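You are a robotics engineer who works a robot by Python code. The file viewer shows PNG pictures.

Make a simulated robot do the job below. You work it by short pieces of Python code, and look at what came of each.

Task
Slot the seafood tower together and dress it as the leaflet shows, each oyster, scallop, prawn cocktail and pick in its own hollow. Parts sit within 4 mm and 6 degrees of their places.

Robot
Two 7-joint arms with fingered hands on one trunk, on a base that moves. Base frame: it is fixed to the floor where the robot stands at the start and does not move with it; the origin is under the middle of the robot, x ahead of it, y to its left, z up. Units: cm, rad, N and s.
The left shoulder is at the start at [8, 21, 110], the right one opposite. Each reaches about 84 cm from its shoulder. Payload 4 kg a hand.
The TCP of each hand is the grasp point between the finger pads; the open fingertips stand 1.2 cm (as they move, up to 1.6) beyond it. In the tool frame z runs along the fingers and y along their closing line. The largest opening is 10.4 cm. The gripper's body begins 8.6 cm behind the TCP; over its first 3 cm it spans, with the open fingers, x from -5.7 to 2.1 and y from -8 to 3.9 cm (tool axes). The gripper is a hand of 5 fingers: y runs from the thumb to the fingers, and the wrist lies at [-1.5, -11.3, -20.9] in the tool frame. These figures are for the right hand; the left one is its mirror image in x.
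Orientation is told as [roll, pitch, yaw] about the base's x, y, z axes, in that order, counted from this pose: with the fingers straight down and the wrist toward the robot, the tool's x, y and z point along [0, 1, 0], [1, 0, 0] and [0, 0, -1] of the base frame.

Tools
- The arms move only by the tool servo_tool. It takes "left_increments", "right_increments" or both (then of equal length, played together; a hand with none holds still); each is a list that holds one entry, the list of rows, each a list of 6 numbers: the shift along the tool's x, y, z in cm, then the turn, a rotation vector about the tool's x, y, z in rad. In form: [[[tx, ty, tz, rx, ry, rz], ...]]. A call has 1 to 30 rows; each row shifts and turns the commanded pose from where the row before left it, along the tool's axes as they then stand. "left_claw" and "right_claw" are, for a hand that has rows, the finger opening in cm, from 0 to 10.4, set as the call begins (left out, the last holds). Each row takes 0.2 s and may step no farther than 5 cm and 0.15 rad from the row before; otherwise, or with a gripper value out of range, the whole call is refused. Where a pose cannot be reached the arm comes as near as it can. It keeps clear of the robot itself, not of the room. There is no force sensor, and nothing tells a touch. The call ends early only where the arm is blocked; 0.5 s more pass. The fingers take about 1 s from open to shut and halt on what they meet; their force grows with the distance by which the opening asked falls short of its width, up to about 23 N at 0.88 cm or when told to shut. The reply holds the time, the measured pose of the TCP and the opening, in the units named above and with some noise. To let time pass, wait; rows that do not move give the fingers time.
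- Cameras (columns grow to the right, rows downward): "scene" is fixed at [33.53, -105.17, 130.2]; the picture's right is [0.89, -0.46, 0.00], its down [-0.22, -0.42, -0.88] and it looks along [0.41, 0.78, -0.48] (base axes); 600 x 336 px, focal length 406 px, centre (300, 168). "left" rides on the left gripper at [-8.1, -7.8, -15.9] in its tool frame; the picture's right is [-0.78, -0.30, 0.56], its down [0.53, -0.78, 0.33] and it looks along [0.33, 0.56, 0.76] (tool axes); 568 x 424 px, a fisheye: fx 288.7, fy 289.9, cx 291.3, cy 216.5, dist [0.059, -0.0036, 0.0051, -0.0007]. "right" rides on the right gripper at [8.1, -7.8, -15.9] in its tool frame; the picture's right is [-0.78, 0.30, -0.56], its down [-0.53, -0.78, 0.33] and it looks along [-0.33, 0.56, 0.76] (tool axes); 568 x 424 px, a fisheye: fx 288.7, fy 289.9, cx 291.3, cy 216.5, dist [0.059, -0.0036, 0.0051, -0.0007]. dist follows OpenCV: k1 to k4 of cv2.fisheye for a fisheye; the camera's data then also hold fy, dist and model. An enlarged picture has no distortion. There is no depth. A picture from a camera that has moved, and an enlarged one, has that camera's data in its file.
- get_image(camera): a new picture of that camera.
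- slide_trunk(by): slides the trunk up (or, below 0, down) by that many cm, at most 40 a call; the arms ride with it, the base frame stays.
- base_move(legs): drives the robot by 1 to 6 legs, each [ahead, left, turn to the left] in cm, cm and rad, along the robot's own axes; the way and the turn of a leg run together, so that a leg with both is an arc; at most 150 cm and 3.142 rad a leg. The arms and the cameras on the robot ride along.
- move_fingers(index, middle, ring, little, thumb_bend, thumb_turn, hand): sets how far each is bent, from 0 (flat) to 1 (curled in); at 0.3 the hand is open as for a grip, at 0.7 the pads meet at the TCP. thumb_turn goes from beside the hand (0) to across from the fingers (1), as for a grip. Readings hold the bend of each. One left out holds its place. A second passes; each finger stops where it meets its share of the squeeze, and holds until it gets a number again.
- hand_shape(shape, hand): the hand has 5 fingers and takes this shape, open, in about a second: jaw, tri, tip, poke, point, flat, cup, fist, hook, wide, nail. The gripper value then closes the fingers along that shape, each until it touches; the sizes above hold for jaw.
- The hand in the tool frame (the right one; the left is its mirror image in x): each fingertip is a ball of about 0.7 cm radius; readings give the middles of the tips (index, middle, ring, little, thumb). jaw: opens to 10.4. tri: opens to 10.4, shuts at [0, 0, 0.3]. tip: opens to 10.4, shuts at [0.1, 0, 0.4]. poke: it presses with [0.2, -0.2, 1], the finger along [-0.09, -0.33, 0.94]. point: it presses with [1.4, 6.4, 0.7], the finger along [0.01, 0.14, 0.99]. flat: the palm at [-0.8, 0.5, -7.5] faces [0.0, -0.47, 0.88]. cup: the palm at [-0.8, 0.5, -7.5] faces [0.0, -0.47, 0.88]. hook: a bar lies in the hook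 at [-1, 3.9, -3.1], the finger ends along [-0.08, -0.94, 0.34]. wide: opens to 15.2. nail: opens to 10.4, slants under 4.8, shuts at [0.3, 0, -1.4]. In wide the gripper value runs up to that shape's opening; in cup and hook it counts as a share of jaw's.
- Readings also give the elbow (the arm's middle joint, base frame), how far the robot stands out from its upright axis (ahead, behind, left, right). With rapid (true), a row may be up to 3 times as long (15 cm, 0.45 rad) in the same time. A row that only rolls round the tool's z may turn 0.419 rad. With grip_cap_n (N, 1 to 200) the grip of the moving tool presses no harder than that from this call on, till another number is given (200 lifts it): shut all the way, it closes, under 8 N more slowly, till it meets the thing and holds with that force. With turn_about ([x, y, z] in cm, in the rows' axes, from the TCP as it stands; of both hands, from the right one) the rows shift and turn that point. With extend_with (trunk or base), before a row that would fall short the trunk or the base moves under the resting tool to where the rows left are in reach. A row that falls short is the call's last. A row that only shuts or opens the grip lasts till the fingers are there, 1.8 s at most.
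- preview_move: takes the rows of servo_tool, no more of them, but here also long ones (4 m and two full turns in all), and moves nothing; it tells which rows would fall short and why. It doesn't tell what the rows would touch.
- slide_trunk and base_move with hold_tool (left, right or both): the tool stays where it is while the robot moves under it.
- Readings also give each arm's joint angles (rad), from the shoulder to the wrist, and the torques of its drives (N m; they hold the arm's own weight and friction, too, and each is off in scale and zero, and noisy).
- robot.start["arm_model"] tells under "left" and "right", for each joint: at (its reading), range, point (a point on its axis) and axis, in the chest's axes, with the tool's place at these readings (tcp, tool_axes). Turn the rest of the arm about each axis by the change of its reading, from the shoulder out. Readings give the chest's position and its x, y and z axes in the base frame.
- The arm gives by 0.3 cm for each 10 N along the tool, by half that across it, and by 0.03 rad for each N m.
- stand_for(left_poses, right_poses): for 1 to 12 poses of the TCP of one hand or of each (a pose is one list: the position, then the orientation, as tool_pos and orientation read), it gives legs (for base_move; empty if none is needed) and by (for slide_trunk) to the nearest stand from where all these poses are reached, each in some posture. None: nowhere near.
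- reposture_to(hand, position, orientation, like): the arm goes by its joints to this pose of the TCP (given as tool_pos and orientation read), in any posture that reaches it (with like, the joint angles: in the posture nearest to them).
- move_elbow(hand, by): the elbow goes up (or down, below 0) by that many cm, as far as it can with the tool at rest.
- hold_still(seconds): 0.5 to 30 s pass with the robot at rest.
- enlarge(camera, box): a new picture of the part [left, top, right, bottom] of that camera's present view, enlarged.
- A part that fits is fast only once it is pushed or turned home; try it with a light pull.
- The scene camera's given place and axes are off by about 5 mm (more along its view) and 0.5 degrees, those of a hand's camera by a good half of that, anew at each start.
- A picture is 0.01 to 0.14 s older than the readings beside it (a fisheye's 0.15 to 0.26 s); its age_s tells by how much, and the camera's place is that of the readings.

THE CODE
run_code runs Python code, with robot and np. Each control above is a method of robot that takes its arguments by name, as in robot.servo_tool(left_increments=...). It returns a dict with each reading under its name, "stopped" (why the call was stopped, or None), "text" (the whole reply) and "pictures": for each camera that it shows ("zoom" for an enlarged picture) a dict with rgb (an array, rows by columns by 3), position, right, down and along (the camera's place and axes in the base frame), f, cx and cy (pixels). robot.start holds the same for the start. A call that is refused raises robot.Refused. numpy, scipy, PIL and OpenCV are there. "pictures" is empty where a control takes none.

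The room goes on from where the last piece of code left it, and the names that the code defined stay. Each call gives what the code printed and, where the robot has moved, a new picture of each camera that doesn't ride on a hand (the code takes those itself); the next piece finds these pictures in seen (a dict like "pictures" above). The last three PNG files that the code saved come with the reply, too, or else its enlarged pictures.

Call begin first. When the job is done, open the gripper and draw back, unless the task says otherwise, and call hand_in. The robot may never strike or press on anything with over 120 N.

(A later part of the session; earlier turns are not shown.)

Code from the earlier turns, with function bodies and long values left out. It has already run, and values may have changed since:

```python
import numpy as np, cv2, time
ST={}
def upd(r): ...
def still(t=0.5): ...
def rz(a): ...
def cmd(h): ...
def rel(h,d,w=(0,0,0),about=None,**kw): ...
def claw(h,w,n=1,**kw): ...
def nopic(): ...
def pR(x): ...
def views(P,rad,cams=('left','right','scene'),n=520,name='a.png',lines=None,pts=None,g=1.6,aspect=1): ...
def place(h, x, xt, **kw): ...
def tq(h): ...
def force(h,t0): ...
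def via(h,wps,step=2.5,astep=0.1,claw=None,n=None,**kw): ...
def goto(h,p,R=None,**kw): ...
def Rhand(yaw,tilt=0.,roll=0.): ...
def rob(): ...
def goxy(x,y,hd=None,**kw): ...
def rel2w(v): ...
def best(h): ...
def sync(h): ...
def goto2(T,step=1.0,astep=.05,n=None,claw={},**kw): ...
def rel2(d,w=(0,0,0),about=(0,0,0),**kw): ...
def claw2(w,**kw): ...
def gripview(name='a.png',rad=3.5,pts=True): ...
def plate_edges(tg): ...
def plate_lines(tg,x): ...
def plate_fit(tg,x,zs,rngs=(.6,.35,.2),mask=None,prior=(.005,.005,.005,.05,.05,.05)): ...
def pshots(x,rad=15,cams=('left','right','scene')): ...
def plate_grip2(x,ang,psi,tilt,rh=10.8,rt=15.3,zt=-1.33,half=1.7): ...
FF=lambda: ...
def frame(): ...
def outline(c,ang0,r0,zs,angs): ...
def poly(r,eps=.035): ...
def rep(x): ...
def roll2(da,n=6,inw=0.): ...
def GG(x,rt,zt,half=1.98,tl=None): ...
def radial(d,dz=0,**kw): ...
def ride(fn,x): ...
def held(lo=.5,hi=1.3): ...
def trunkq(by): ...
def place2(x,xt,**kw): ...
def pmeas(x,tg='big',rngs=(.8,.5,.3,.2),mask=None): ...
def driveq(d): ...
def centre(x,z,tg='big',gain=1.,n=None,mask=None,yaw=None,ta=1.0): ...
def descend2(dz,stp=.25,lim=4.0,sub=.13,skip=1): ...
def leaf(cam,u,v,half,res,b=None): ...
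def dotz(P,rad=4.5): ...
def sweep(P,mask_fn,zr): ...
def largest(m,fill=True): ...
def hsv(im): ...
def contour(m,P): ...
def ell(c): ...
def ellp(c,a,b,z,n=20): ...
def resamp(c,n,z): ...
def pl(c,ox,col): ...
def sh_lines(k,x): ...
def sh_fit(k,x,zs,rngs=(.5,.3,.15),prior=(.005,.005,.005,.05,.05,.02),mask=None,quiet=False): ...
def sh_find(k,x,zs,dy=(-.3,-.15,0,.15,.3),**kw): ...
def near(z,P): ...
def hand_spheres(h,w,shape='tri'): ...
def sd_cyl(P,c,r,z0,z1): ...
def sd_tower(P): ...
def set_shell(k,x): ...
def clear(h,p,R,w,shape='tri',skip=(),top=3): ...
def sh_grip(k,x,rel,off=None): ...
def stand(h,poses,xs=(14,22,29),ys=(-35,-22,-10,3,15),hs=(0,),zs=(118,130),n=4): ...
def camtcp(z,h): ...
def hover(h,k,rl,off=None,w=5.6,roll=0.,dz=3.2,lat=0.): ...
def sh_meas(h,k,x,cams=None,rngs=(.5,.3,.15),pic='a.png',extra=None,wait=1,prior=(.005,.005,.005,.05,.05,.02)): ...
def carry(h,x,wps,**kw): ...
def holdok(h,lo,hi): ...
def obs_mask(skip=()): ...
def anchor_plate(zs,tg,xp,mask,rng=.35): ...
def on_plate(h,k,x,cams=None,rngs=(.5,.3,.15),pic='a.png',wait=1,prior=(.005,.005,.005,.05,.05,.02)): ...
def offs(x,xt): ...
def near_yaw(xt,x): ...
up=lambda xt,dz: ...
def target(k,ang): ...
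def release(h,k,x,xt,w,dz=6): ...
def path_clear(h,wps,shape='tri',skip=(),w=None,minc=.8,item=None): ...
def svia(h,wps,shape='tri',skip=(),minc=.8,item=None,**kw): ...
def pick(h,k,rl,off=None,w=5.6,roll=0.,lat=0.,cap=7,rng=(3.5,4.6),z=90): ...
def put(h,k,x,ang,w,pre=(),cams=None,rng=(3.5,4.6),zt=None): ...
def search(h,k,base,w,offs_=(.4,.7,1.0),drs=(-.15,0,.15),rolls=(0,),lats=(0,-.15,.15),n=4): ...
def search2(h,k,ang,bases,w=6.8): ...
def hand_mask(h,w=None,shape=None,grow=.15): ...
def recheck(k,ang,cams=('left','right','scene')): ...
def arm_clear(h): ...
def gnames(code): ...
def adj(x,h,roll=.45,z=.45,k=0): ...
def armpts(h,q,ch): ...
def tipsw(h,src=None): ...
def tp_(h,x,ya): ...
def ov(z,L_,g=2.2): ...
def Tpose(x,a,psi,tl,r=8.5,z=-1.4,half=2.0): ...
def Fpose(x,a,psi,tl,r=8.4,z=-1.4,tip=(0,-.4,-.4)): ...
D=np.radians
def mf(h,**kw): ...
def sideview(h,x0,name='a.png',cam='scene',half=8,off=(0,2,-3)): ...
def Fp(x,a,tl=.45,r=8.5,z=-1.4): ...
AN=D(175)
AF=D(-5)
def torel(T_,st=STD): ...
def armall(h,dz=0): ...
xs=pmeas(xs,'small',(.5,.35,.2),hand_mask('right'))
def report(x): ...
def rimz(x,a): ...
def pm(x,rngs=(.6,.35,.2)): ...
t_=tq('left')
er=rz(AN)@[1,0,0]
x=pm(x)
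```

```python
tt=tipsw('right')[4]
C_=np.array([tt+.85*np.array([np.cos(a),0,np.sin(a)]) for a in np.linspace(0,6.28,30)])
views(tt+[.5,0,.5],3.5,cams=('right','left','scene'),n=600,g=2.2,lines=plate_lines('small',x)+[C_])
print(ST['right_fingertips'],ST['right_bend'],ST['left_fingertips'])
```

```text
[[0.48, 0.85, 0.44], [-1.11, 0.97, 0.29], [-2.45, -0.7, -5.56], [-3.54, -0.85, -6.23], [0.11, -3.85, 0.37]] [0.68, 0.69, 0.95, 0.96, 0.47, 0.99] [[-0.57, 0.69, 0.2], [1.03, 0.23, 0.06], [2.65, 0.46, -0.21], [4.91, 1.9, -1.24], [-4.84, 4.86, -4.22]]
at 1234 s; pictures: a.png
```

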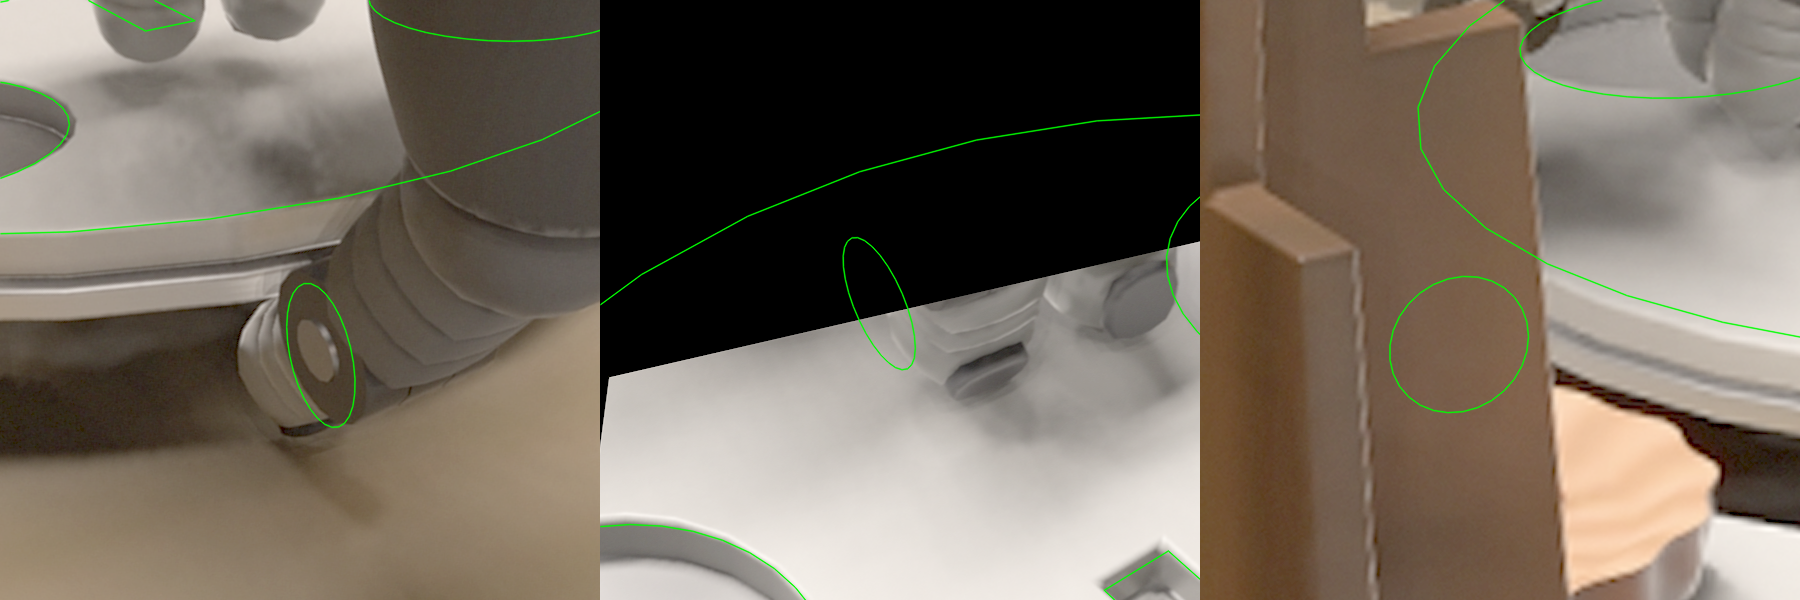

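```python
upd(robot.servo_tool(right_increments=[[[0]*6]],grip_cap_n=20)); print(ST['right_bend'],ST['right_fingertips'])
mf('right',index=.6,middle=.6,thumb_bend=.51); still(); print(ST['right_bend'],ST['right_fingertips']); x=pm(x); report(x)
mf('right',thumb_bend=.56); still(); print(ST['right_bend'],ST['right_fingertips']); x=pm(x); report(x); print(ST['left_bend'],ST['left_fingertips'])
views(x[:3],13,cams=('left','right','scene'),n=600)
```

```text
[0.68, 0.69, 0.95, 0.96, 0.47, 0.99] [[0.48, 0.85, 0.44], [-1.11, 0.97, 0.29], [-2.45, -0.7, -5.56], [-3.54, -0.85, -6.23], [0.11, -3.85, 0.37]]
[0.6, 0.6, 0.95, 0.96, 0.52, 1.0] [[0.58, 1.89, 0.36], [-1.11, 2.05, 0.39], [-2.45, -0.7, -5.56], [-3.54, -0.85, -6.23], [-0.11, -3.29, 0.27]]
 fit small [82.994 24.104 78.488] [-0.0783, -0.022, 0.1335] med 0.022 in 0.74 [72, 19, 14]
   gaps near 2.00 far 2.72
  F [[8.32, -1.79, -2.55], [7.81, -0.27, -2.11], [8.05, 1.39, -2.09]] 
  T [[8.83, 0.16, -2.26], [4.73, -0.66, 1.81], [4.43, 1.01, 1.77]]
[0.6, 0.6, 0.95, 0.96, 0.58, 1.0] [[0.58, 1.89, 0.36], [-1.11, 2.05, 0.39], [-2.45, -0.7, -5.56], [-3.54, -0.85, -6.23], [0.08, -2.27, 0.32]]
 fit small [83.446 24.41  78.468] [-0.0918, -0.018, 0.136] med 0.037 in 0.61 [26, 13, 5]
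   gaps near 1.99 far 2.70
  F [[7.67, -2.22, -2.42], [7.45, -0.6, -2.05], [7.74, 1.26, -2.15]] 
  T [[8.21, 0.2, -1.13], [5.25, -0.29, 1.81], [4.95, 1.38, 1.75]]
[0.71, 0.72, 0.7, 0.61, 0.78, 0.14] [[-0.59, 0.42, 0.27], [1.04, 0.22, -0.02], [2.86, 0.71, -0.14], [4.94, 1.86, -1.27], [-4.84, 4.86, -4.22]]
at 1241 s; pictures: scene, none.png, a.png
```

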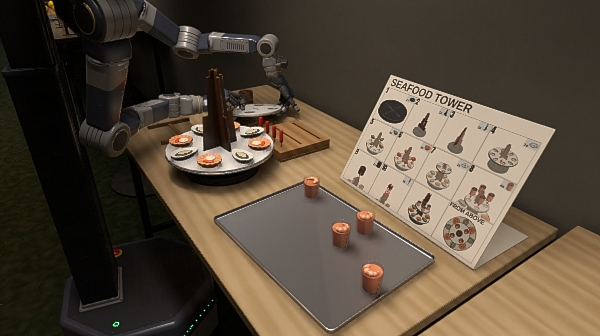

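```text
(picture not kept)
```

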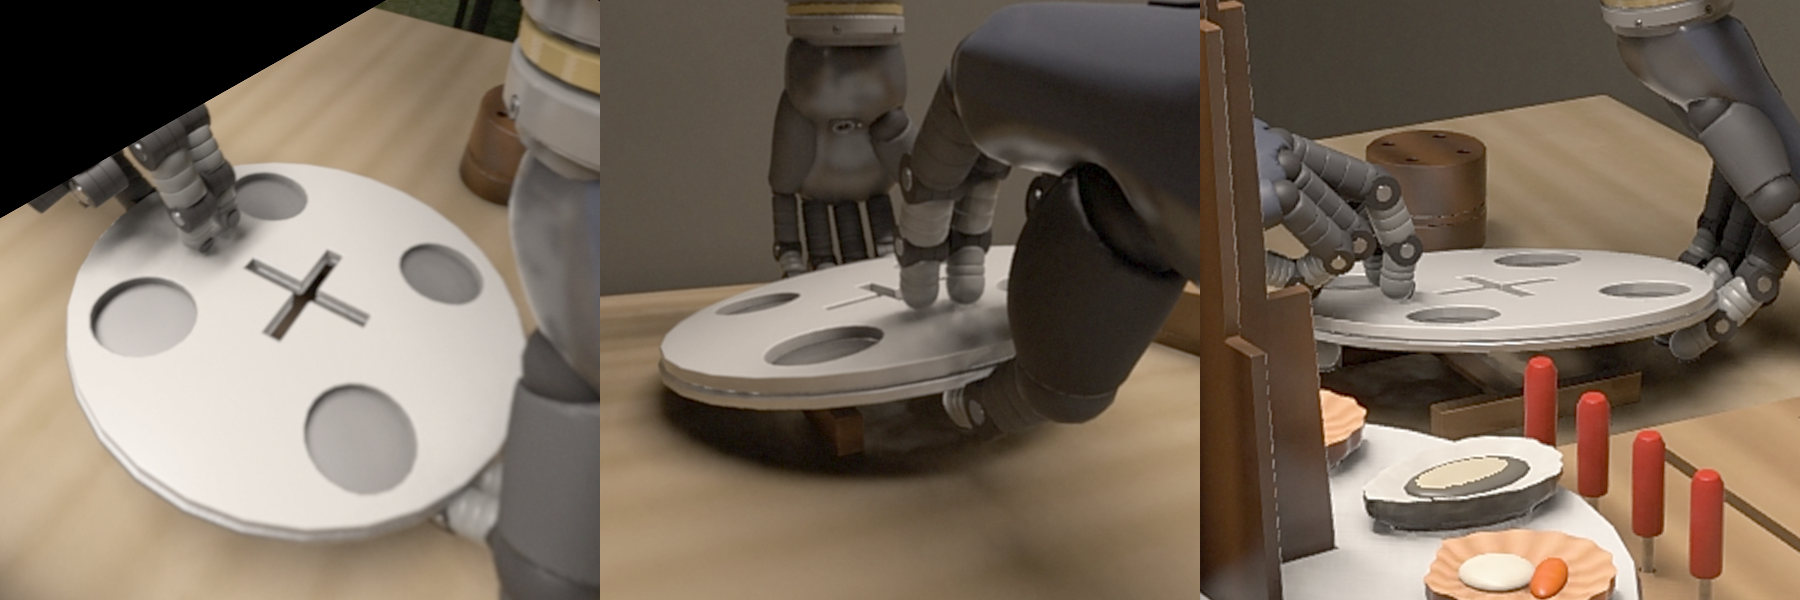

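```python
Zs=pshots(x,10); nopic(); mk=hand_mask('right')
cands=[]
for ro in(-.15,-.22):
    for dz in(.4,.9):
        cands.append(plate_fit('small',x+[0,0,dz,ro-x[3],.03,0],Zs,(1.0,.7,.5,.3,.2),mk))
```

```text
fit small [83.562 24.698 78.888] [-0.1465, 0.0623, 0.1479] med 0.019 in 0.81 [72, 31, 32]
 fit small [83.574 24.677 78.928] [-0.1518, 0.0624, 0.1478] med 0.019 in 0.85 [72, 30, 47]
 fit small [83.573 24.681 78.927] [-0.1528, 0.0618, 0.1472] med 0.020 in 0.85 [72, 30, 48]
 fit small [83.573 24.677 78.929] [-0.1519, 0.0633, 0.1479] med 0.020 in 0.85 [72, 29, 48]
at 1241 s; pictures: none.png
```

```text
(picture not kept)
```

```python
x=cands[1]; zT=tipsw('right')[4,2]-75.13; zF=tipsw('left')[:3,2].min()-75.13; print(zT,zF)
for i in range(3):
    goto2({'left':(cmd('left')[0]+[0.25,0,-(zF-.82)/3],cmd('left')[1]),'right':(cmd('right')[0]+[-.25,0,-(zT-.92)/3],cmd('right')[1])},n=4)
    x=pm(x+[0,0,-.35,.04,0,0],(1.,.7,.5,.3,.2)); report(x)
views(x[:3],13,cams=('left','right','scene'),n=600)
```

```text
1.9144002468220975 1.3837854565078942
 fit small [83.337 24.297 78.743] [-0.1234, 0.1005, 0.1393] med 0.029 in 0.65 [56, 21, 22]
   gaps near 3.28 far 1.97
  F [[8.53, -1.87, -2.16], [8.16, -0.29, -1.79], [7.96, 1.28, -1.23]] 
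  T [[8.27, 0.08, -2.49], [5.63, -0.37, 0.74], [5.49, 1.24, 0.54]]
 fit small [83.152 24.684 78.316] [-0.1219, 0.07, 0.141] med 0.021 in 0.77 [67, 31, 51]
   gaps near 2.57 far 1.82
  F [[8.57, -2.32, -2.09], [8.46, -0.69, -1.84], [8.38, 0.87, -1.54]] 
  T [[8.23, 0.39, -2.31], [5.54, -0.0, 0.87], [5.21, 1.68, 0.71]]
 fit small [83.457 25.077 77.93 ] [-0.1165, 0.0621, 0.1577] med 0.021 in 0.86 [74, 26, 34]
   gaps near 2.11 far 1.51
  F [[8.37, -2.63, -1.9], [8.43, -1.08, -1.78], [8.22, 0.56, -1.25]] 
  T [[8.73, 0.8, -2.13], [6.1, 0.34, 0.94], [5.76, 2.02, 0.79]]
at 1248 s; pictures: scene, none.png, a.png
```

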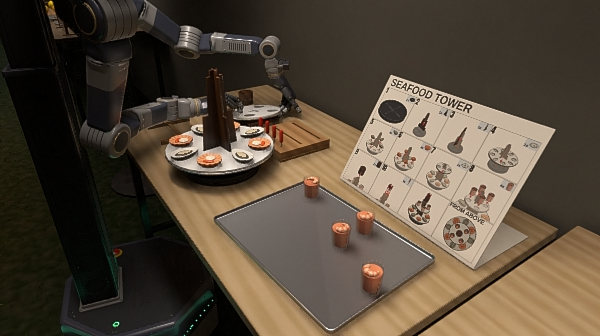

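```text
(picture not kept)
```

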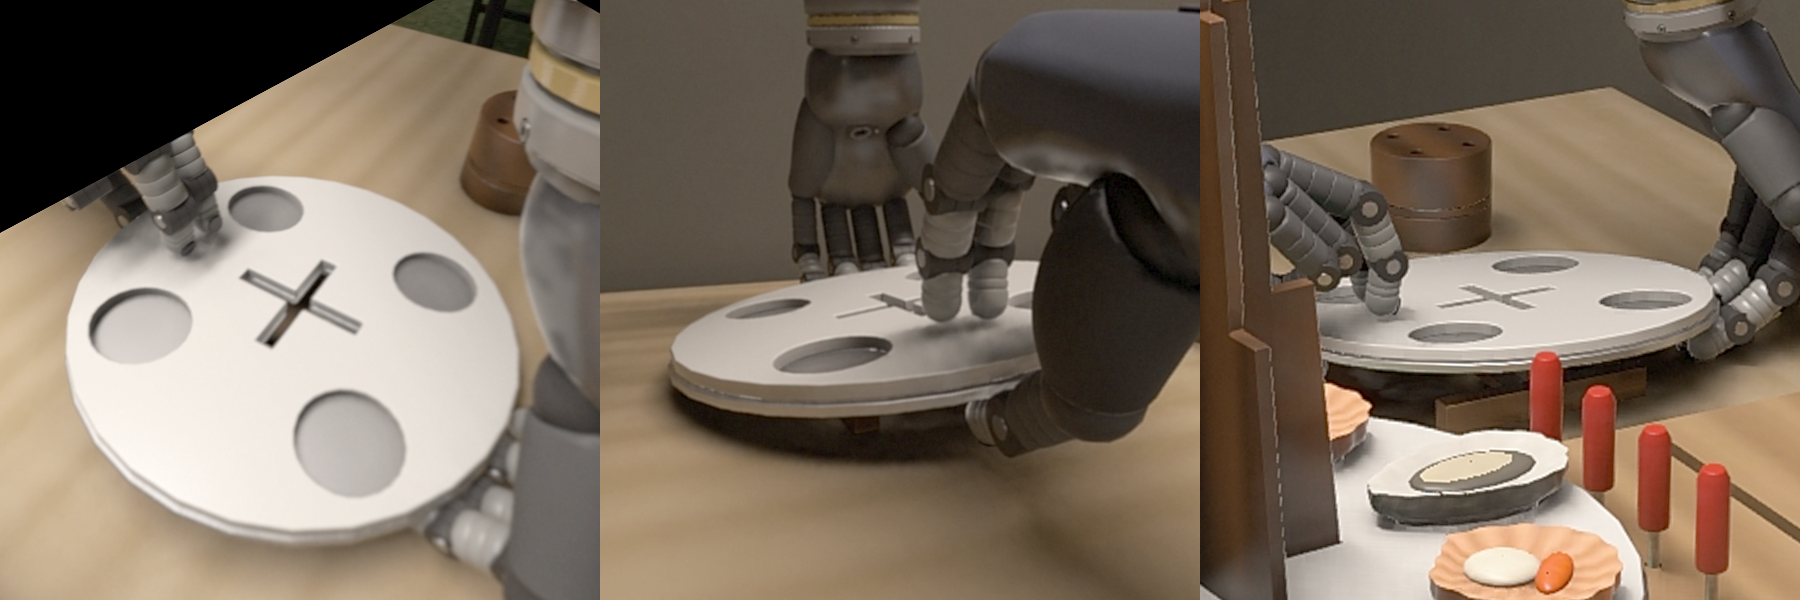

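```python
mf('right',index=.5,middle=.5); still()
print(tipsw('right')[4,2]-75.13,tipsw('left')[:3,2]-75.13)
ef=rz(AF)@[1,0,0]
for i in range(3):
    goto2({'left':(cmd('left')[0]+.65*ef,cmd('left')[1]),'right':(cmd('right')[0]+.65*er,cmd('right')[1])},n=5)
    x=pm(x+[0,0,-.2,.035,-.02,0],(1.,.7,.5,.3,.2)); report(x)
views(x[:3],13,cams=('left','right','scene'),n=600)
```

```text
1.0078443364421332 [0.996 0.921 0.912]
 fit small [84.144 25.363 77.637] [-0.0433, -0.0208, 0.1721] med 0.021 in 0.88 [77, 58, 92]
   gaps near 1.22 far 1.80
  F [[8.34, -3.19, -1.94], [8.33, -1.64, -1.76], [8.21, -0.04, -1.66]] 
  T [[10.14, 1.31, -0.95], [6.2, 0.61, 2.77], [6.12, 2.31, 2.63]]
 fit small [84.263 25.528 77.538] [-0.0037, -0.0358, 0.1806] med 0.016 in 0.80 [75, 82, 67]
   gaps near 1.08 far 1.74
  F [[8.83, -3.61, -1.54], [8.98, -1.75, -1.57], [8.69, -0.19, -1.59]] 
  T [[10.74, 1.49, -0.76], [6.89, 0.65, 2.94], [6.81, 2.35, 2.87]]
 fit small [84.637 25.533 77.427] [-0.0048, -0.0166, 0.1889] med 0.023 in 0.91 [77, 61, 95]
   gaps near 1.14 far 1.46
  F [[9.29, -3.38, -1.52], [9.18, -1.81, -1.54], [9.18, -0.1, -1.46]] 
  T [[11.62, 1.56, -0.85], [7.84, 0.74, 2.93], [7.76, 2.44, 2.85]]
at 1257 s; pictures: scene, none.png, a.png
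```

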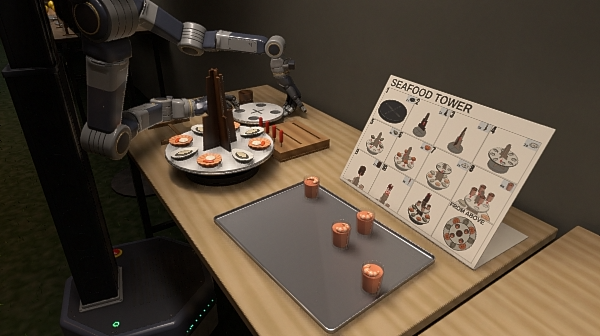

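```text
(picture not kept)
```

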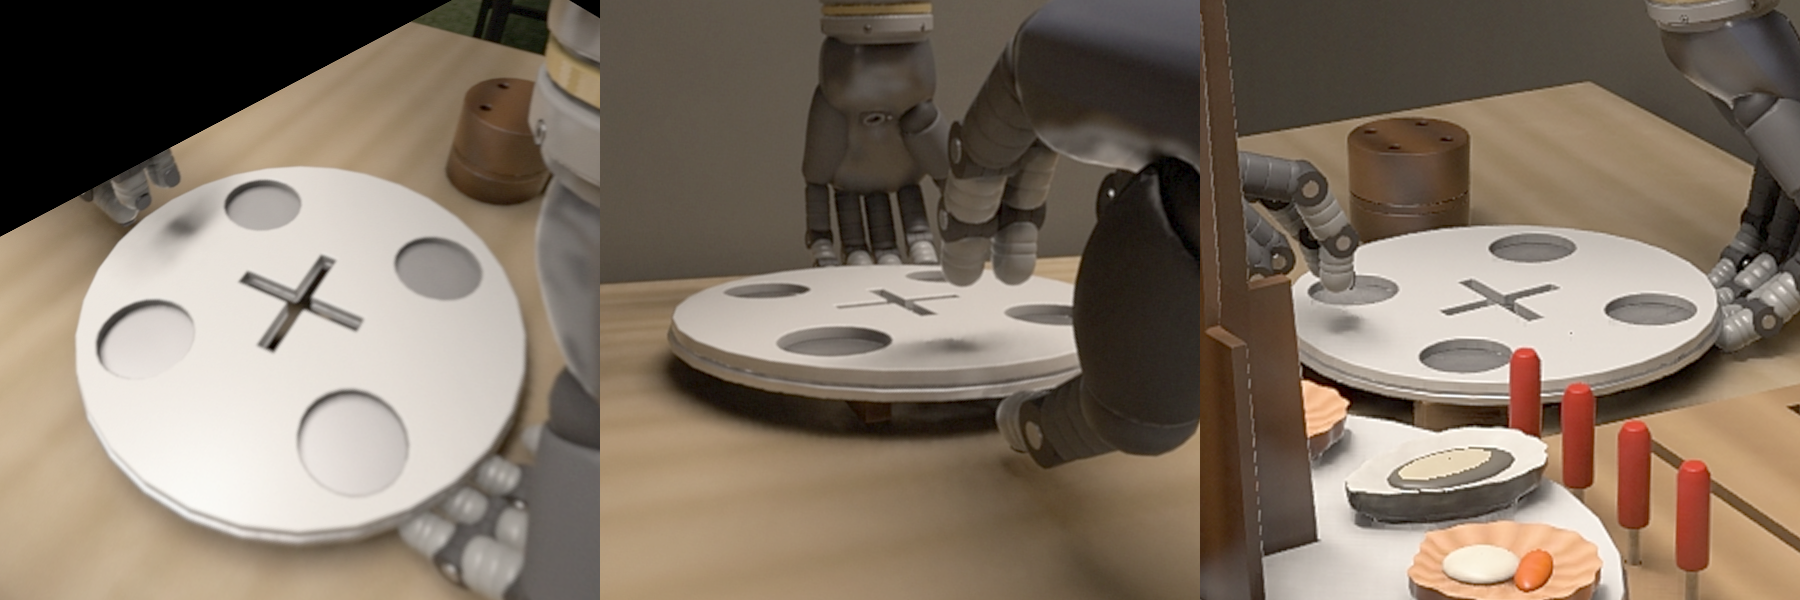

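```python
rel('left',.5*ef+[0,0,-.1],n=5); rel('left',1.2*ef,n=4); x=pm(x+[0,0,-.1,0,0,0]); report(x)
rel('left',[0,0,7],step=1.5); rel('right',4*er+[0,0,2],step=1)
x=pm(x); xs=x.copy()
r=upd(robot.hand_shape(shape='tri',hand='left')); claw('left',10.4,grip_cap_n=10); print(ST['left_fingertips'],cmd('right')[0])
```

```text
fit small [84.515 25.465 77.313] [0.0009, -0.0001, 0.1826] med 0.018 in 0.96 [60, 78, 95]
   gaps near 1.18 far 1.18
  F [[11.0, -3.26, -1.18], [11.06, -1.73, -1.28], [10.97, 0.02, -1.15]] 
  T [[11.5, 1.48, -0.92], [7.78, 0.66, 2.92], [7.7, 2.36, 2.84]]
 fit small [84.519 25.368 77.35 ] [0.0002, 0.0003, 0.1829] med 0.016 in 0.89 [89, 99, 106]
   gaps near 1.22 far 1.22
[[-0.98, 5.83, 0.3], [0.87, 5.92, 0.37], [2.47, -0.7, -5.48], [3.68, -0.89, -6.12], [-0.04, -6.04, 0.07]] [69.904 25.109 80.088]
at 1265 s; pictures: scene, none.png
```

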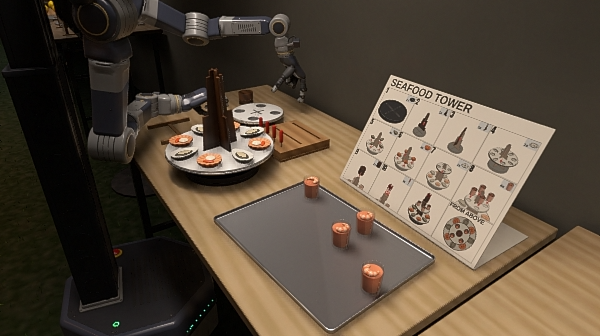

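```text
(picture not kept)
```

```python
h='left'; ya=xs[5]-np.pi/4; R_=Rhand(ya); p_=xs[:3]+R_@[0,.12,0]+[0,0,.55]
via(h,[(p_+[3,0,7],Rhand(ya/2,-.15)),(p_+[0,0,3],R_),(p_+[0,0,1.3],R_)],step=1.5,astep=.08); still()
tp=np.array(tp_(h,xs,ya)); print(tp)
cx_=((tp[0,0]+tp[1,0])/2+tp[2,0])/2-.13; cy_=tp[:,1].mean(); zz=tp[:,2].mean()
rel(h,rz(ya)@[-cx_,-cy_,0]+[0,0,-(zz-.8)],n=3); t_=tq(h); rel(h,[0,0,-.68],n=4); print(tp_(h,xs,ya),force(h,t_).round(1))
claw(h,9.3,grip_cap_n=4); still(); print(tp_(h,xs,ya),ST['left_opening'])
AN=D(168); AF=D(-12); er=rz(AN)@[1,0,0]; ef=-er
xt=np.r_[81.4,24.0,xs[2],0,0,AF+np.pi/4]
place(h,xs,xt,n=16); x=pm(xt,(1.,.7,.5,.3,.2)); print(tp_(h,x,x[5]-np.pi/4))
views(x[:3],13,cams=('left','right','scene'),n=600)
```

```text
[[ 6.07 -0.9   1.42]
 [ 6.15  0.95  1.34]
 [-5.81 -0.    1.62]]
[[6.06, -0.89, 0.28], [6.04, 0.97, 0.23], [-5.82, 0.01, 0.44]] [-0.9  0.6  3.6]
[[5.52, -0.87, 0.19], [5.53, 1.0, 0.29], [-5.25, 0.01, 0.21]] 9.18
 fit small [81.657 24.22  77.363] [-0.0009, -0.001, 0.5073] med 0.023 in 0.84 [53, 51, 64]
   gaps near 1.22 far 1.25
[[5.44, -0.92, 0.21], [5.43, 0.87, 0.2], [-5.46, -0.75, 0.2]]
at 1276 s; pictures: scene, none.png, a.png
```

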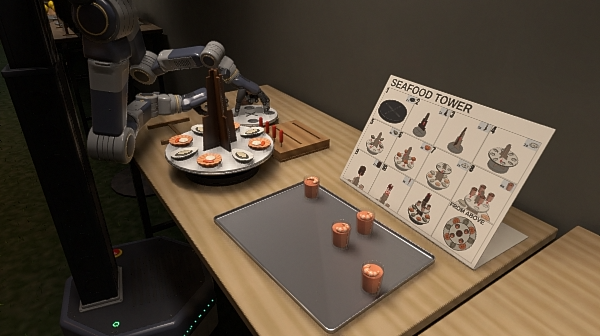

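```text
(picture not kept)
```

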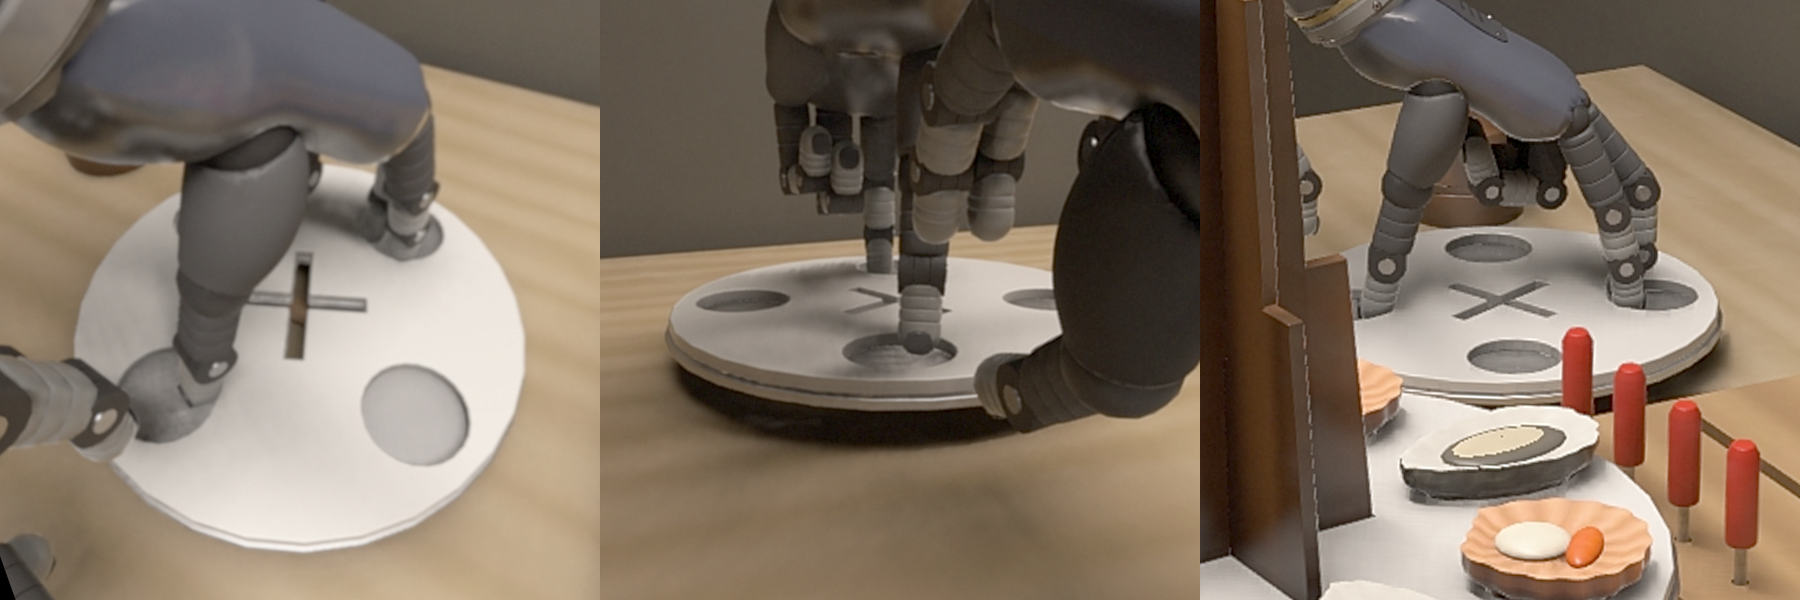

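```python
place(h,x,x+[-.1,-.1,0,0,0,.06],n=5); claw(h,10.2); rel(h,[0,0,1.5],n=3); rel(h,[2,0,5],step=1.5)
xs=pm(x+[-.1,-.1,0,0,0,.06]); AF=xs[5]-np.pi/4; AN=AF+np.pi; er=rz(AN)@[1,0,0]; ef=-er; print(np.degrees(AN))
upd(robot.servo_tool(left_increments=[[[0]*6]],grip_cap_n=23))
r=upd(robot.hand_shape(shape='hook',hand='left'))
for i in range(2): mf('left',index=.72,middle=.72,ring=.72,little=.62); still(1)
print(ST['left_bend'],ST['left_fingertips']); FT=np.array(ST['left_fingertips'])[:3]
mf('right',index=.52,middle=.52,thumb_bend=.54); still(1); print(ST['right_bend'],ST['right_fingertips']); TH=abs(ST['right_fingertips'][4][1])
via('left',[Fp(xs,AF,r=8.4,z=4),Fp(xs,AF,r=8.4,z=1.3)],step=1.2,astep=.08)
goto('right',*Tpose(xs,AN,0,.82,r=11.2,z=-.7,half=TH),step=.8); still(); xs=pm(xs); report(xs); print(ST['right_elbow'],ST['left_elbow'],ST['right_joint angles'],ST['left_joint angles'])
views(xs[:3],13,cams=('left','right','scene'),n=600)
```

```text
fit small [81.466 24.092 77.356] [-0.0002, 0.0002, 0.5596] med 0.016 in 0.88 [84, 94, 90]
   gaps near 1.23 far 1.23
167.0646054559367
[0.72, 0.72, 0.72, 0.62, 0.74, 0.13] [[-0.58, 0.18, 0.16], [1.07, 0.17, -0.02], [2.68, 0.26, -0.29], [4.89, 1.89, -1.17], [-5.06, 4.98, -4.22]]
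[0.52, 0.52, 0.95, 0.96, 0.53, 1.0] [[0.61, 3.03, 0.38], [-1.15, 3.14, 0.4], [-2.45, -0.7, -5.56], [-3.54, -0.85, -6.23], [0.05, -2.85, 0.27]]
 fit small [81.448 24.107 77.351] [-0.0013, -0.0003, 0.5596] med 0.015 in 0.95 [86, 9, 92]
   gaps near 1.21 far 1.23
  F [[8.43, -1.62, 1.18], [8.36, 0.04, 1.19], [8.41, 1.67, 1.25]] 
  T [[11.16, -0.16, -0.76], [7.08, -0.71, 3.48], [6.99, 1.05, 3.54]]
[31.51, 6.16, 90.22] [65.65, 43.84, 98.41] [1.019, -0.475, -1.915, 1.14, -2.021, -1.166, 1.787] [0.319, 0.944, -1.054, 1.08, 0.764, -1.431, 0.525]
at 1294 s; pictures: scene, none.png, a.png
```

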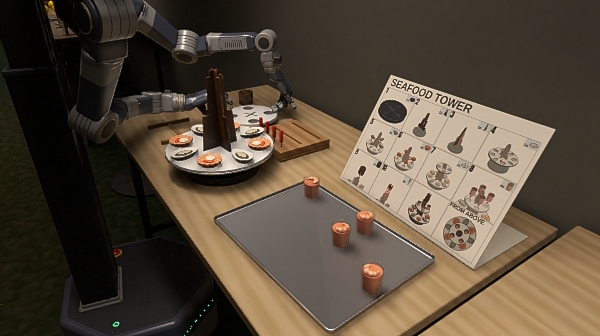

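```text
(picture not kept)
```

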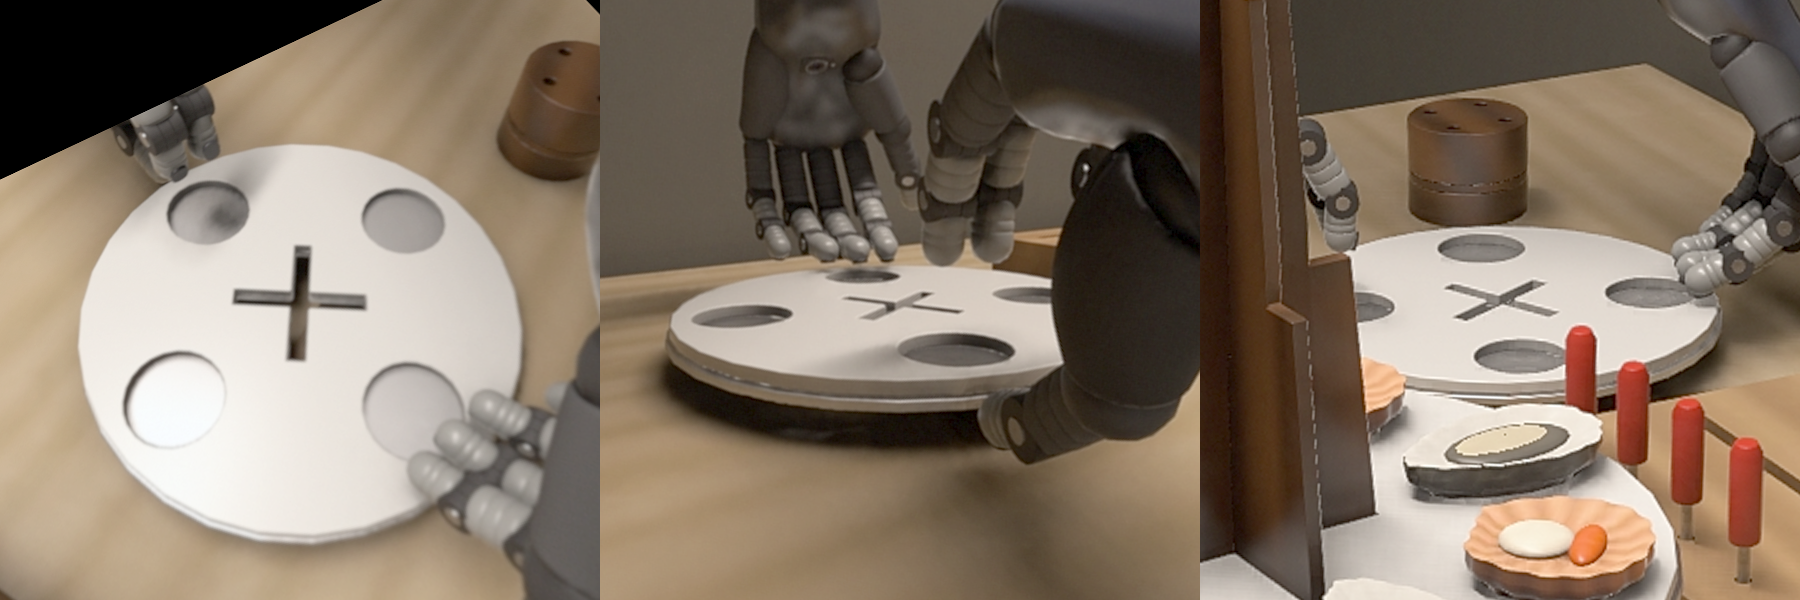

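```python
x=xs.copy(); goto('left',*Fp(xs,AF,r=8.6,z=.85),n=3); t_=tq('left')
for i in range(8):
    rel('left',[0,0,-.12],n=2); x=pm(x); print(force('left',t_).round(1))
    if rimz(x,AN)>1.95: break
if 1.95<rimz(x,AN)<3.2:
    t_=tq('right'); goto('right',*Tpose(xs,AN,0,.82,r=11.2,z=-1.25,half=TH),n=3)
    goto('right',*Tpose(xs,AN,0,.82,r=8.55,z=-1.3,half=TH),step=.45); print(force('right',t_).round(1)); x=pm(x); report(x)
    rel('left',[0,0,.6],n=5); rel('left',[0,0,.8],n=2); x=pm(x); report(x); print(ST['right_fingertips'])
views(xs[:3],13,cams=('left','right','scene'),n=600)
```

```text
fit small [81.512 24.096 77.341] [-0.0035, -0.0024, 0.5591] med 0.016 in 0.90 [82, 10, 92]
   gaps near 1.17 far 1.25
[ 0.1 -1.   4.4]
 fit small [81.449 24.168 77.305] [-0.0003, 0.0018, 0.5591] med 0.014 in 0.96 [84, 94, 93]
   gaps near 1.19 far 1.16
[ 0.8 -0.   4.9]
 fit small [81.43  24.162 77.324] [0.0013, 0.0015, 0.5591] med 0.014 in 0.93 [86, 97, 93]
   gaps near 1.21 far 1.18
[ 1.  -0.1  6.2]
 fit small [81.641 24.375 77.495] [0.0173, 0.0381, 0.5577] med 0.023 in 0.78 [79, 11, 91]
   gaps near 1.73 far 1.00
[2.3 1.2 8.4]
 fit small [81.394 24.273 77.525] [0.0042, 0.0442, 0.5445] med 0.031 in 0.66 [70, 13, 27]
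   gaps near 1.72 far 1.07
[ 4.2 -0.2  7. ]
 fit small [81.505 24.183 77.485] [0.0109, 0.024, 0.5596] med 0.018 in 0.81 [59, 25, 90]
   gaps near 1.59 far 1.12
[ 2.2 -0.8  9. ]
 fit small [81.601 24.121 78.086] [0.0534, 0.1196, 0.5581] med 0.008 in 0.93 [77, 52, 16]
   gaps near 3.11 far 0.82
[0.5 0.2 9.9]
[ 0.5  0.4 -0.3]
 fit small [81.698 24.305 78.033] [0.0577, 0.1221, 0.5553] med 0.012 in 0.97 [78, 30, 83]
   gaps near 3.10 far 0.72
  F [[8.75, -1.74, 0.99], [8.67, -0.06, 0.75], [8.87, 1.52, 0.97]] 
  T [[8.42, -0.03, -3.14], [4.92, -0.38, 1.61], [4.83, 1.38, 1.6]]
 fit small [81.704 24.164 77.565] [0.0211, 0.0471, 0.5662] med 0.014 in 0.89 [81, 27, 59]
   gaps near 1.89 far 0.99
  F [[8.75, -1.7, 1.47], [8.64, 0.27, 1.03], [8.68, 1.65, 1.6]] 
  T [[8.45, 0.0, -1.97], [4.66, -0.53, 2.47], [4.58, 1.24, 2.5]]
[[0.61, 3.03, 0.38], [-1.15, 3.14, 0.4], [-2.45, -0.7, -5.56], [-3.54, -0.85, -6.23], [-0.01, -2.79, 0.33]]
at 1312 s; pictures: scene, none.png, a.png
```

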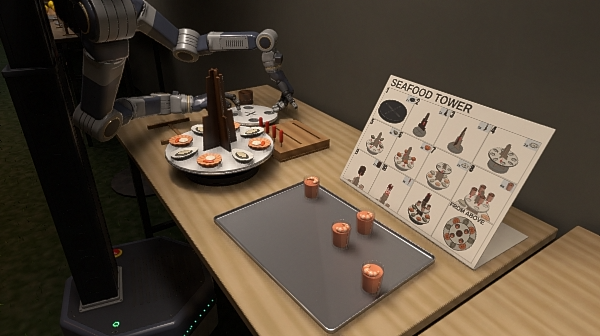

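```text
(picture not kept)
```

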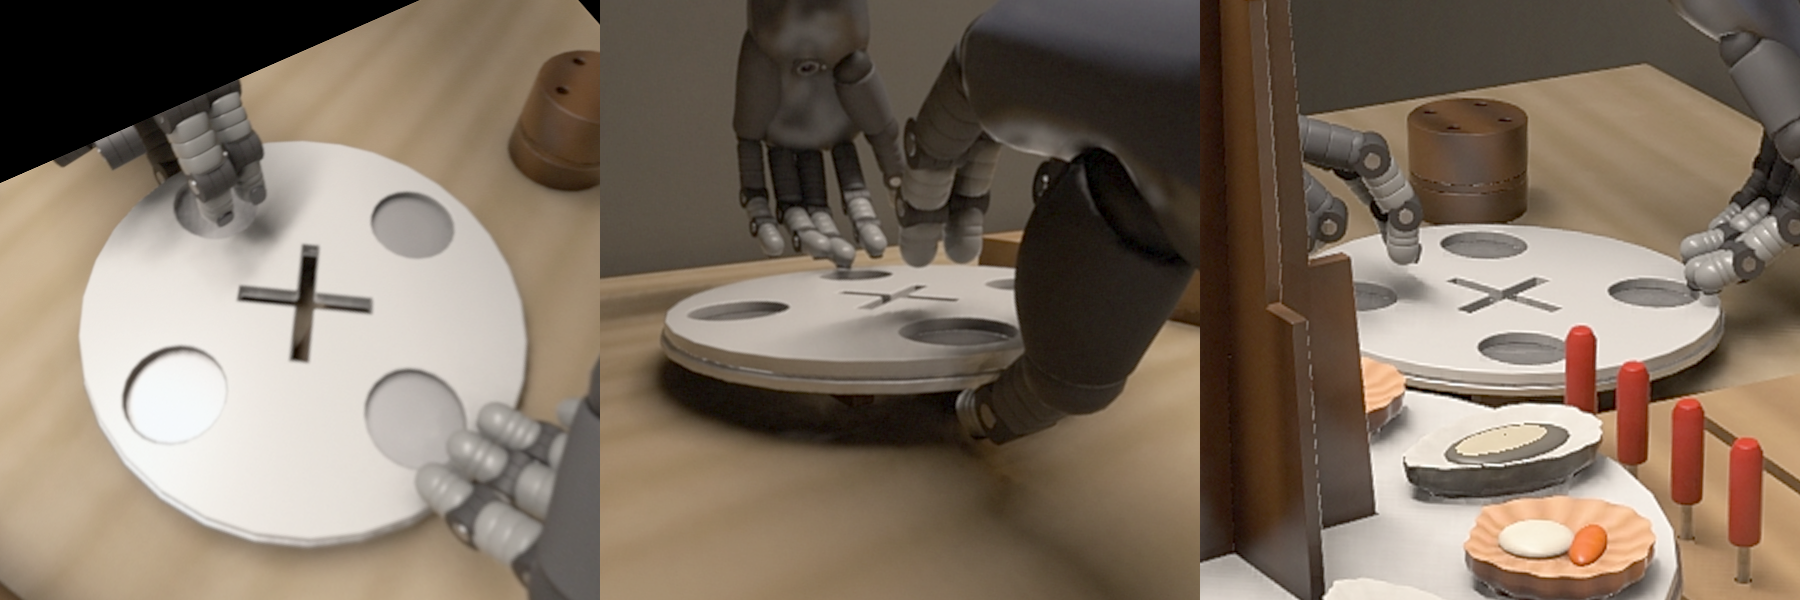

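```python
via('left',[Fp(xs,AF,.45,r=11.6,z=1.8)],step=1.); mf('left',index=.7,middle=.7,ring=.7); mf('left',index=.72,middle=.72,ring=.72); still(); print(ST['left_fingertips'])
for b in(.64,.70,.74):
    mf('right',index=b,middle=b); still(); x=pm(x); report(x); print(ST['right_bend'],ST['right_fingertips'])
views(xs[:3],13,cams=('left','right','scene'),n=600)
```

```text
[[-0.58, 0.21, 0.16], [1.14, 0.36, 0.02], [2.66, 0.35, -0.34], [4.89, 1.89, -1.17], [-5.06, 4.98, -4.22]]
 fit small [81.904 24.123 77.574] [0.0217, 0.0614, 0.6044] med 0.015 in 0.93 [3, 5, 6]
   gaps near 1.98 far 0.91
  F [[11.33, -1.82, 2.09], [11.38, -0.09, 2.05], [11.39, 1.46, 2.29]] 
  T [[8.8, -0.18, -2.05], [5.85, -0.58, 1.35], [5.86, 1.06, 1.12]]
[0.64, 0.64, 0.95, 0.96, 0.55, 1.0] [[0.63, 1.61, 0.36], [-1.02, 1.47, 0.47], [-2.45, -0.7, -5.56], [-3.54, -0.85, -6.23], [0.12, -2.88, 0.24]]
 fit small [82.79  24.059 77.447] [0.0176, 0.0518, 0.6349] med 0.021 in 0.85 [6, 13, 15]
   gaps near 1.76 far 0.88
  F [[10.47, -1.95, 2.06], [10.52, -0.22, 2.02], [10.53, 1.32, 2.25]] 
  T [[9.71, -0.03, -1.88], [7.25, -0.4, 0.78], [7.26, 1.3, 0.76]]
[0.7, 0.7, 0.95, 0.96, 0.55, 1.0] [[0.57, 0.73, 0.41], [-1.13, 0.75, 0.38], [-2.45, -0.7, -5.56], [-3.54, -0.85, -6.23], [0.12, -2.88, 0.24]]
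 fit small [83.364 23.842 77.323] [0.0002, -0.0003, 0.5433] med 0.013 in 0.96 [88, 63, 97]
   gaps near 1.19 far 1.19
  F [[9.95, -1.82, 1.74], [10.0, -0.09, 1.65], [10.01, 1.46, 1.84]] 
  T [[10.33, -0.07, -1.29], [8.78, -0.56, 0.98], [8.89, 1.08, 1.12]]
[0.74, 0.74, 0.95, 0.96, 0.55, 1.0] [[0.62, -0.12, -0.12], [-1.02, -0.09, -0.3], [-2.45, -0.7, -5.56], [-3.54, -0.85, -6.23], [0.12, -2.84, 0.29]]
at 1322 s; pictures: scene, none.png, a.png
```

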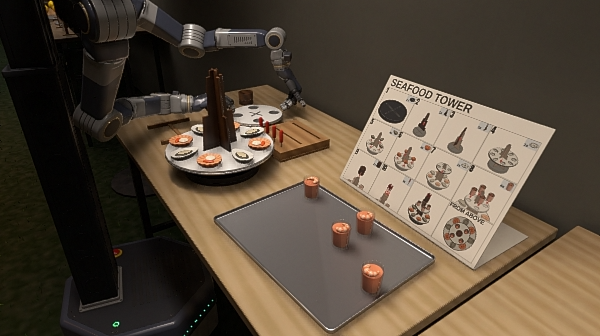

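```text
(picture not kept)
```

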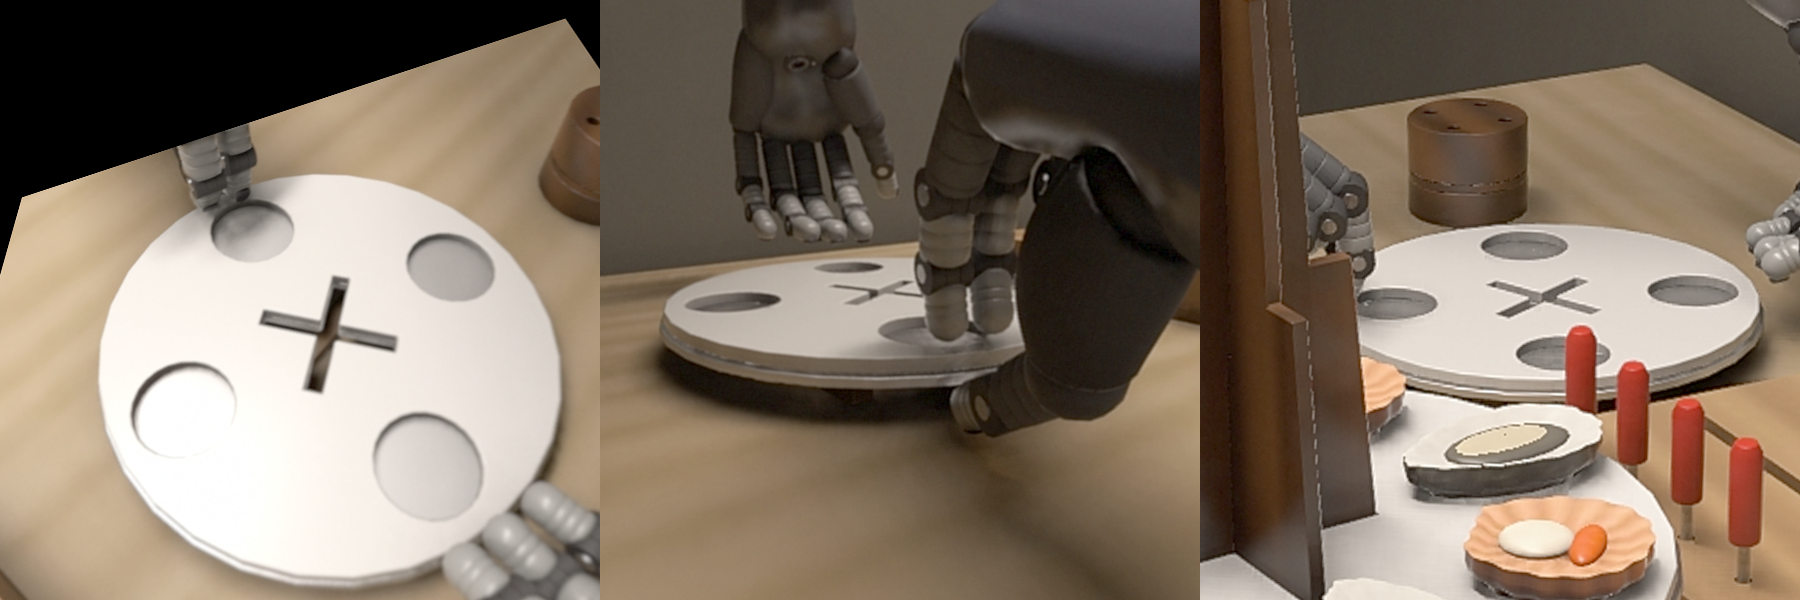

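```python
mf('right',index=.55,middle=.55,thumb_bend=.56); still(1); print(ST['right_bend'],ST['right_fingertips']); TH=abs(ST['right_fingertips'][4][1])
xs=pm(x); AF=xs[5]-np.pi/4; AN=AF+np.pi; er=rz(AN)@[1,0,0]; ef=-er; el_=rz(AN)@[0,1,0]
def Tp(r,z,lat=-.15,tl=.82):
    p,R=Tpose(xs,AN,0,tl,r=r,z=z,half=TH); return p+lat*el_,R
goto('right',*Tp(11.0,-1.25),step=.5)
via('left',[Fp(xs,AF,r=8.8,z=1.8),Fp(xs,AF,r=8.8,z=.9)],step=.8); still(); x=pm(xs); report(x); t_=tq('left')
for i in range(8):
    rel('left',[0,0,-.12],n=2); x=pm(x,(1,.6,.35,.2)); print(force('left',t_).round(1))
    if rimz(x,AN)>1.9: break
report(x); print(ST['left_fingertips'])
views(xs[:3],13,cams=('left','right','scene'),n=600)
```

```text
[0.56, 0.55, 0.95, 0.96, 0.62, 1.0] [[0.56, 2.66, 0.41], [-1.08, 2.67, 0.47], [-2.45, -0.7, -5.56], [-3.54, -0.85, -6.23], [0.06, -2.28, 0.38]]
 fit small [83.802 23.727 77.303] [0.0001, -0.0001, 0.5535] med 0.010 in 0.96 [89, 95, 101]
   gaps near 1.17 far 1.17
 fit small [83.768 23.725 77.32 ] [0.0004, 0.0003, 0.5533] med 0.015 in 0.95 [86, 85, 99]
   gaps near 1.19 far 1.18
  F [[9.12, -1.64, 0.99], [9.32, 0.16, 0.91], [9.19, 1.64, 1.09]] 
  T [[11.42, -0.15, -1.63], [7.44, -0.83, 2.25], [7.4, 0.81, 2.21]]
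 fit small [83.881 23.807 77.343] [0.0108, 0.021, 0.5535] med 0.017 in 0.91 [86, 48, 98]
   gaps near 1.42 far 1.00
[-0.2  0.5  0.9]
 fit small [83.856 23.845 77.321] [0.0088, 0.0144, 0.5532] med 0.021 in 0.81 [76, 24, 100]
   gaps near 1.35 far 1.04
[0.9 0.1 0.9]
 fit small [83.724 23.603 77.459] [0.0087, 0.0251, 0.5507] med 0.021 in 0.89 [83, 40, 98]
   gaps near 1.55 far 1.11
[1.5 0.1 0.6]
 fit small [83.826 23.76  77.41 ] [0.0117, 0.0301, 0.5498] med 0.020 in 0.86 [81, 34, 98]
   gaps near 1.56 far 1.00
[ 1.5 -0.4  0.8]
 fit small [83.723 23.807 77.556] [0.0278, 0.0621, 0.5505] med 0.025 in 0.73 [79, 40, 89]
   gaps near 2.02 far 0.83
[ 0.5 -0.   0.9]
  F [[8.52, -1.54, 0.95], [8.76, -0.03, 0.82], [9.05, 1.66, 0.77]] 
  T [[11.19, -0.1, -2.52], [7.59, -0.7, 1.57], [7.54, 0.94, 1.5]]
[[-0.52, -0.37, 0.08], [0.97, -0.03, -0.04], [2.63, 0.33, -0.26], [4.89, 1.89, -1.17], [-5.06, 4.98, -4.22]]
at 1336 s; pictures: scene, none.png, a.png
```

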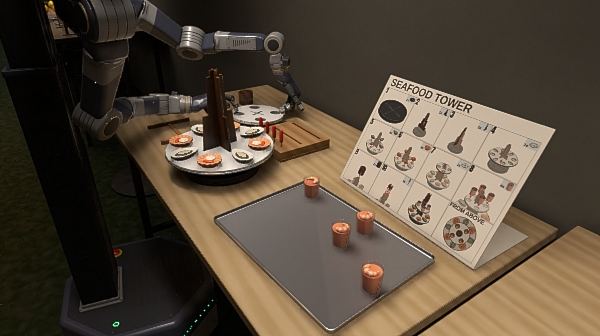

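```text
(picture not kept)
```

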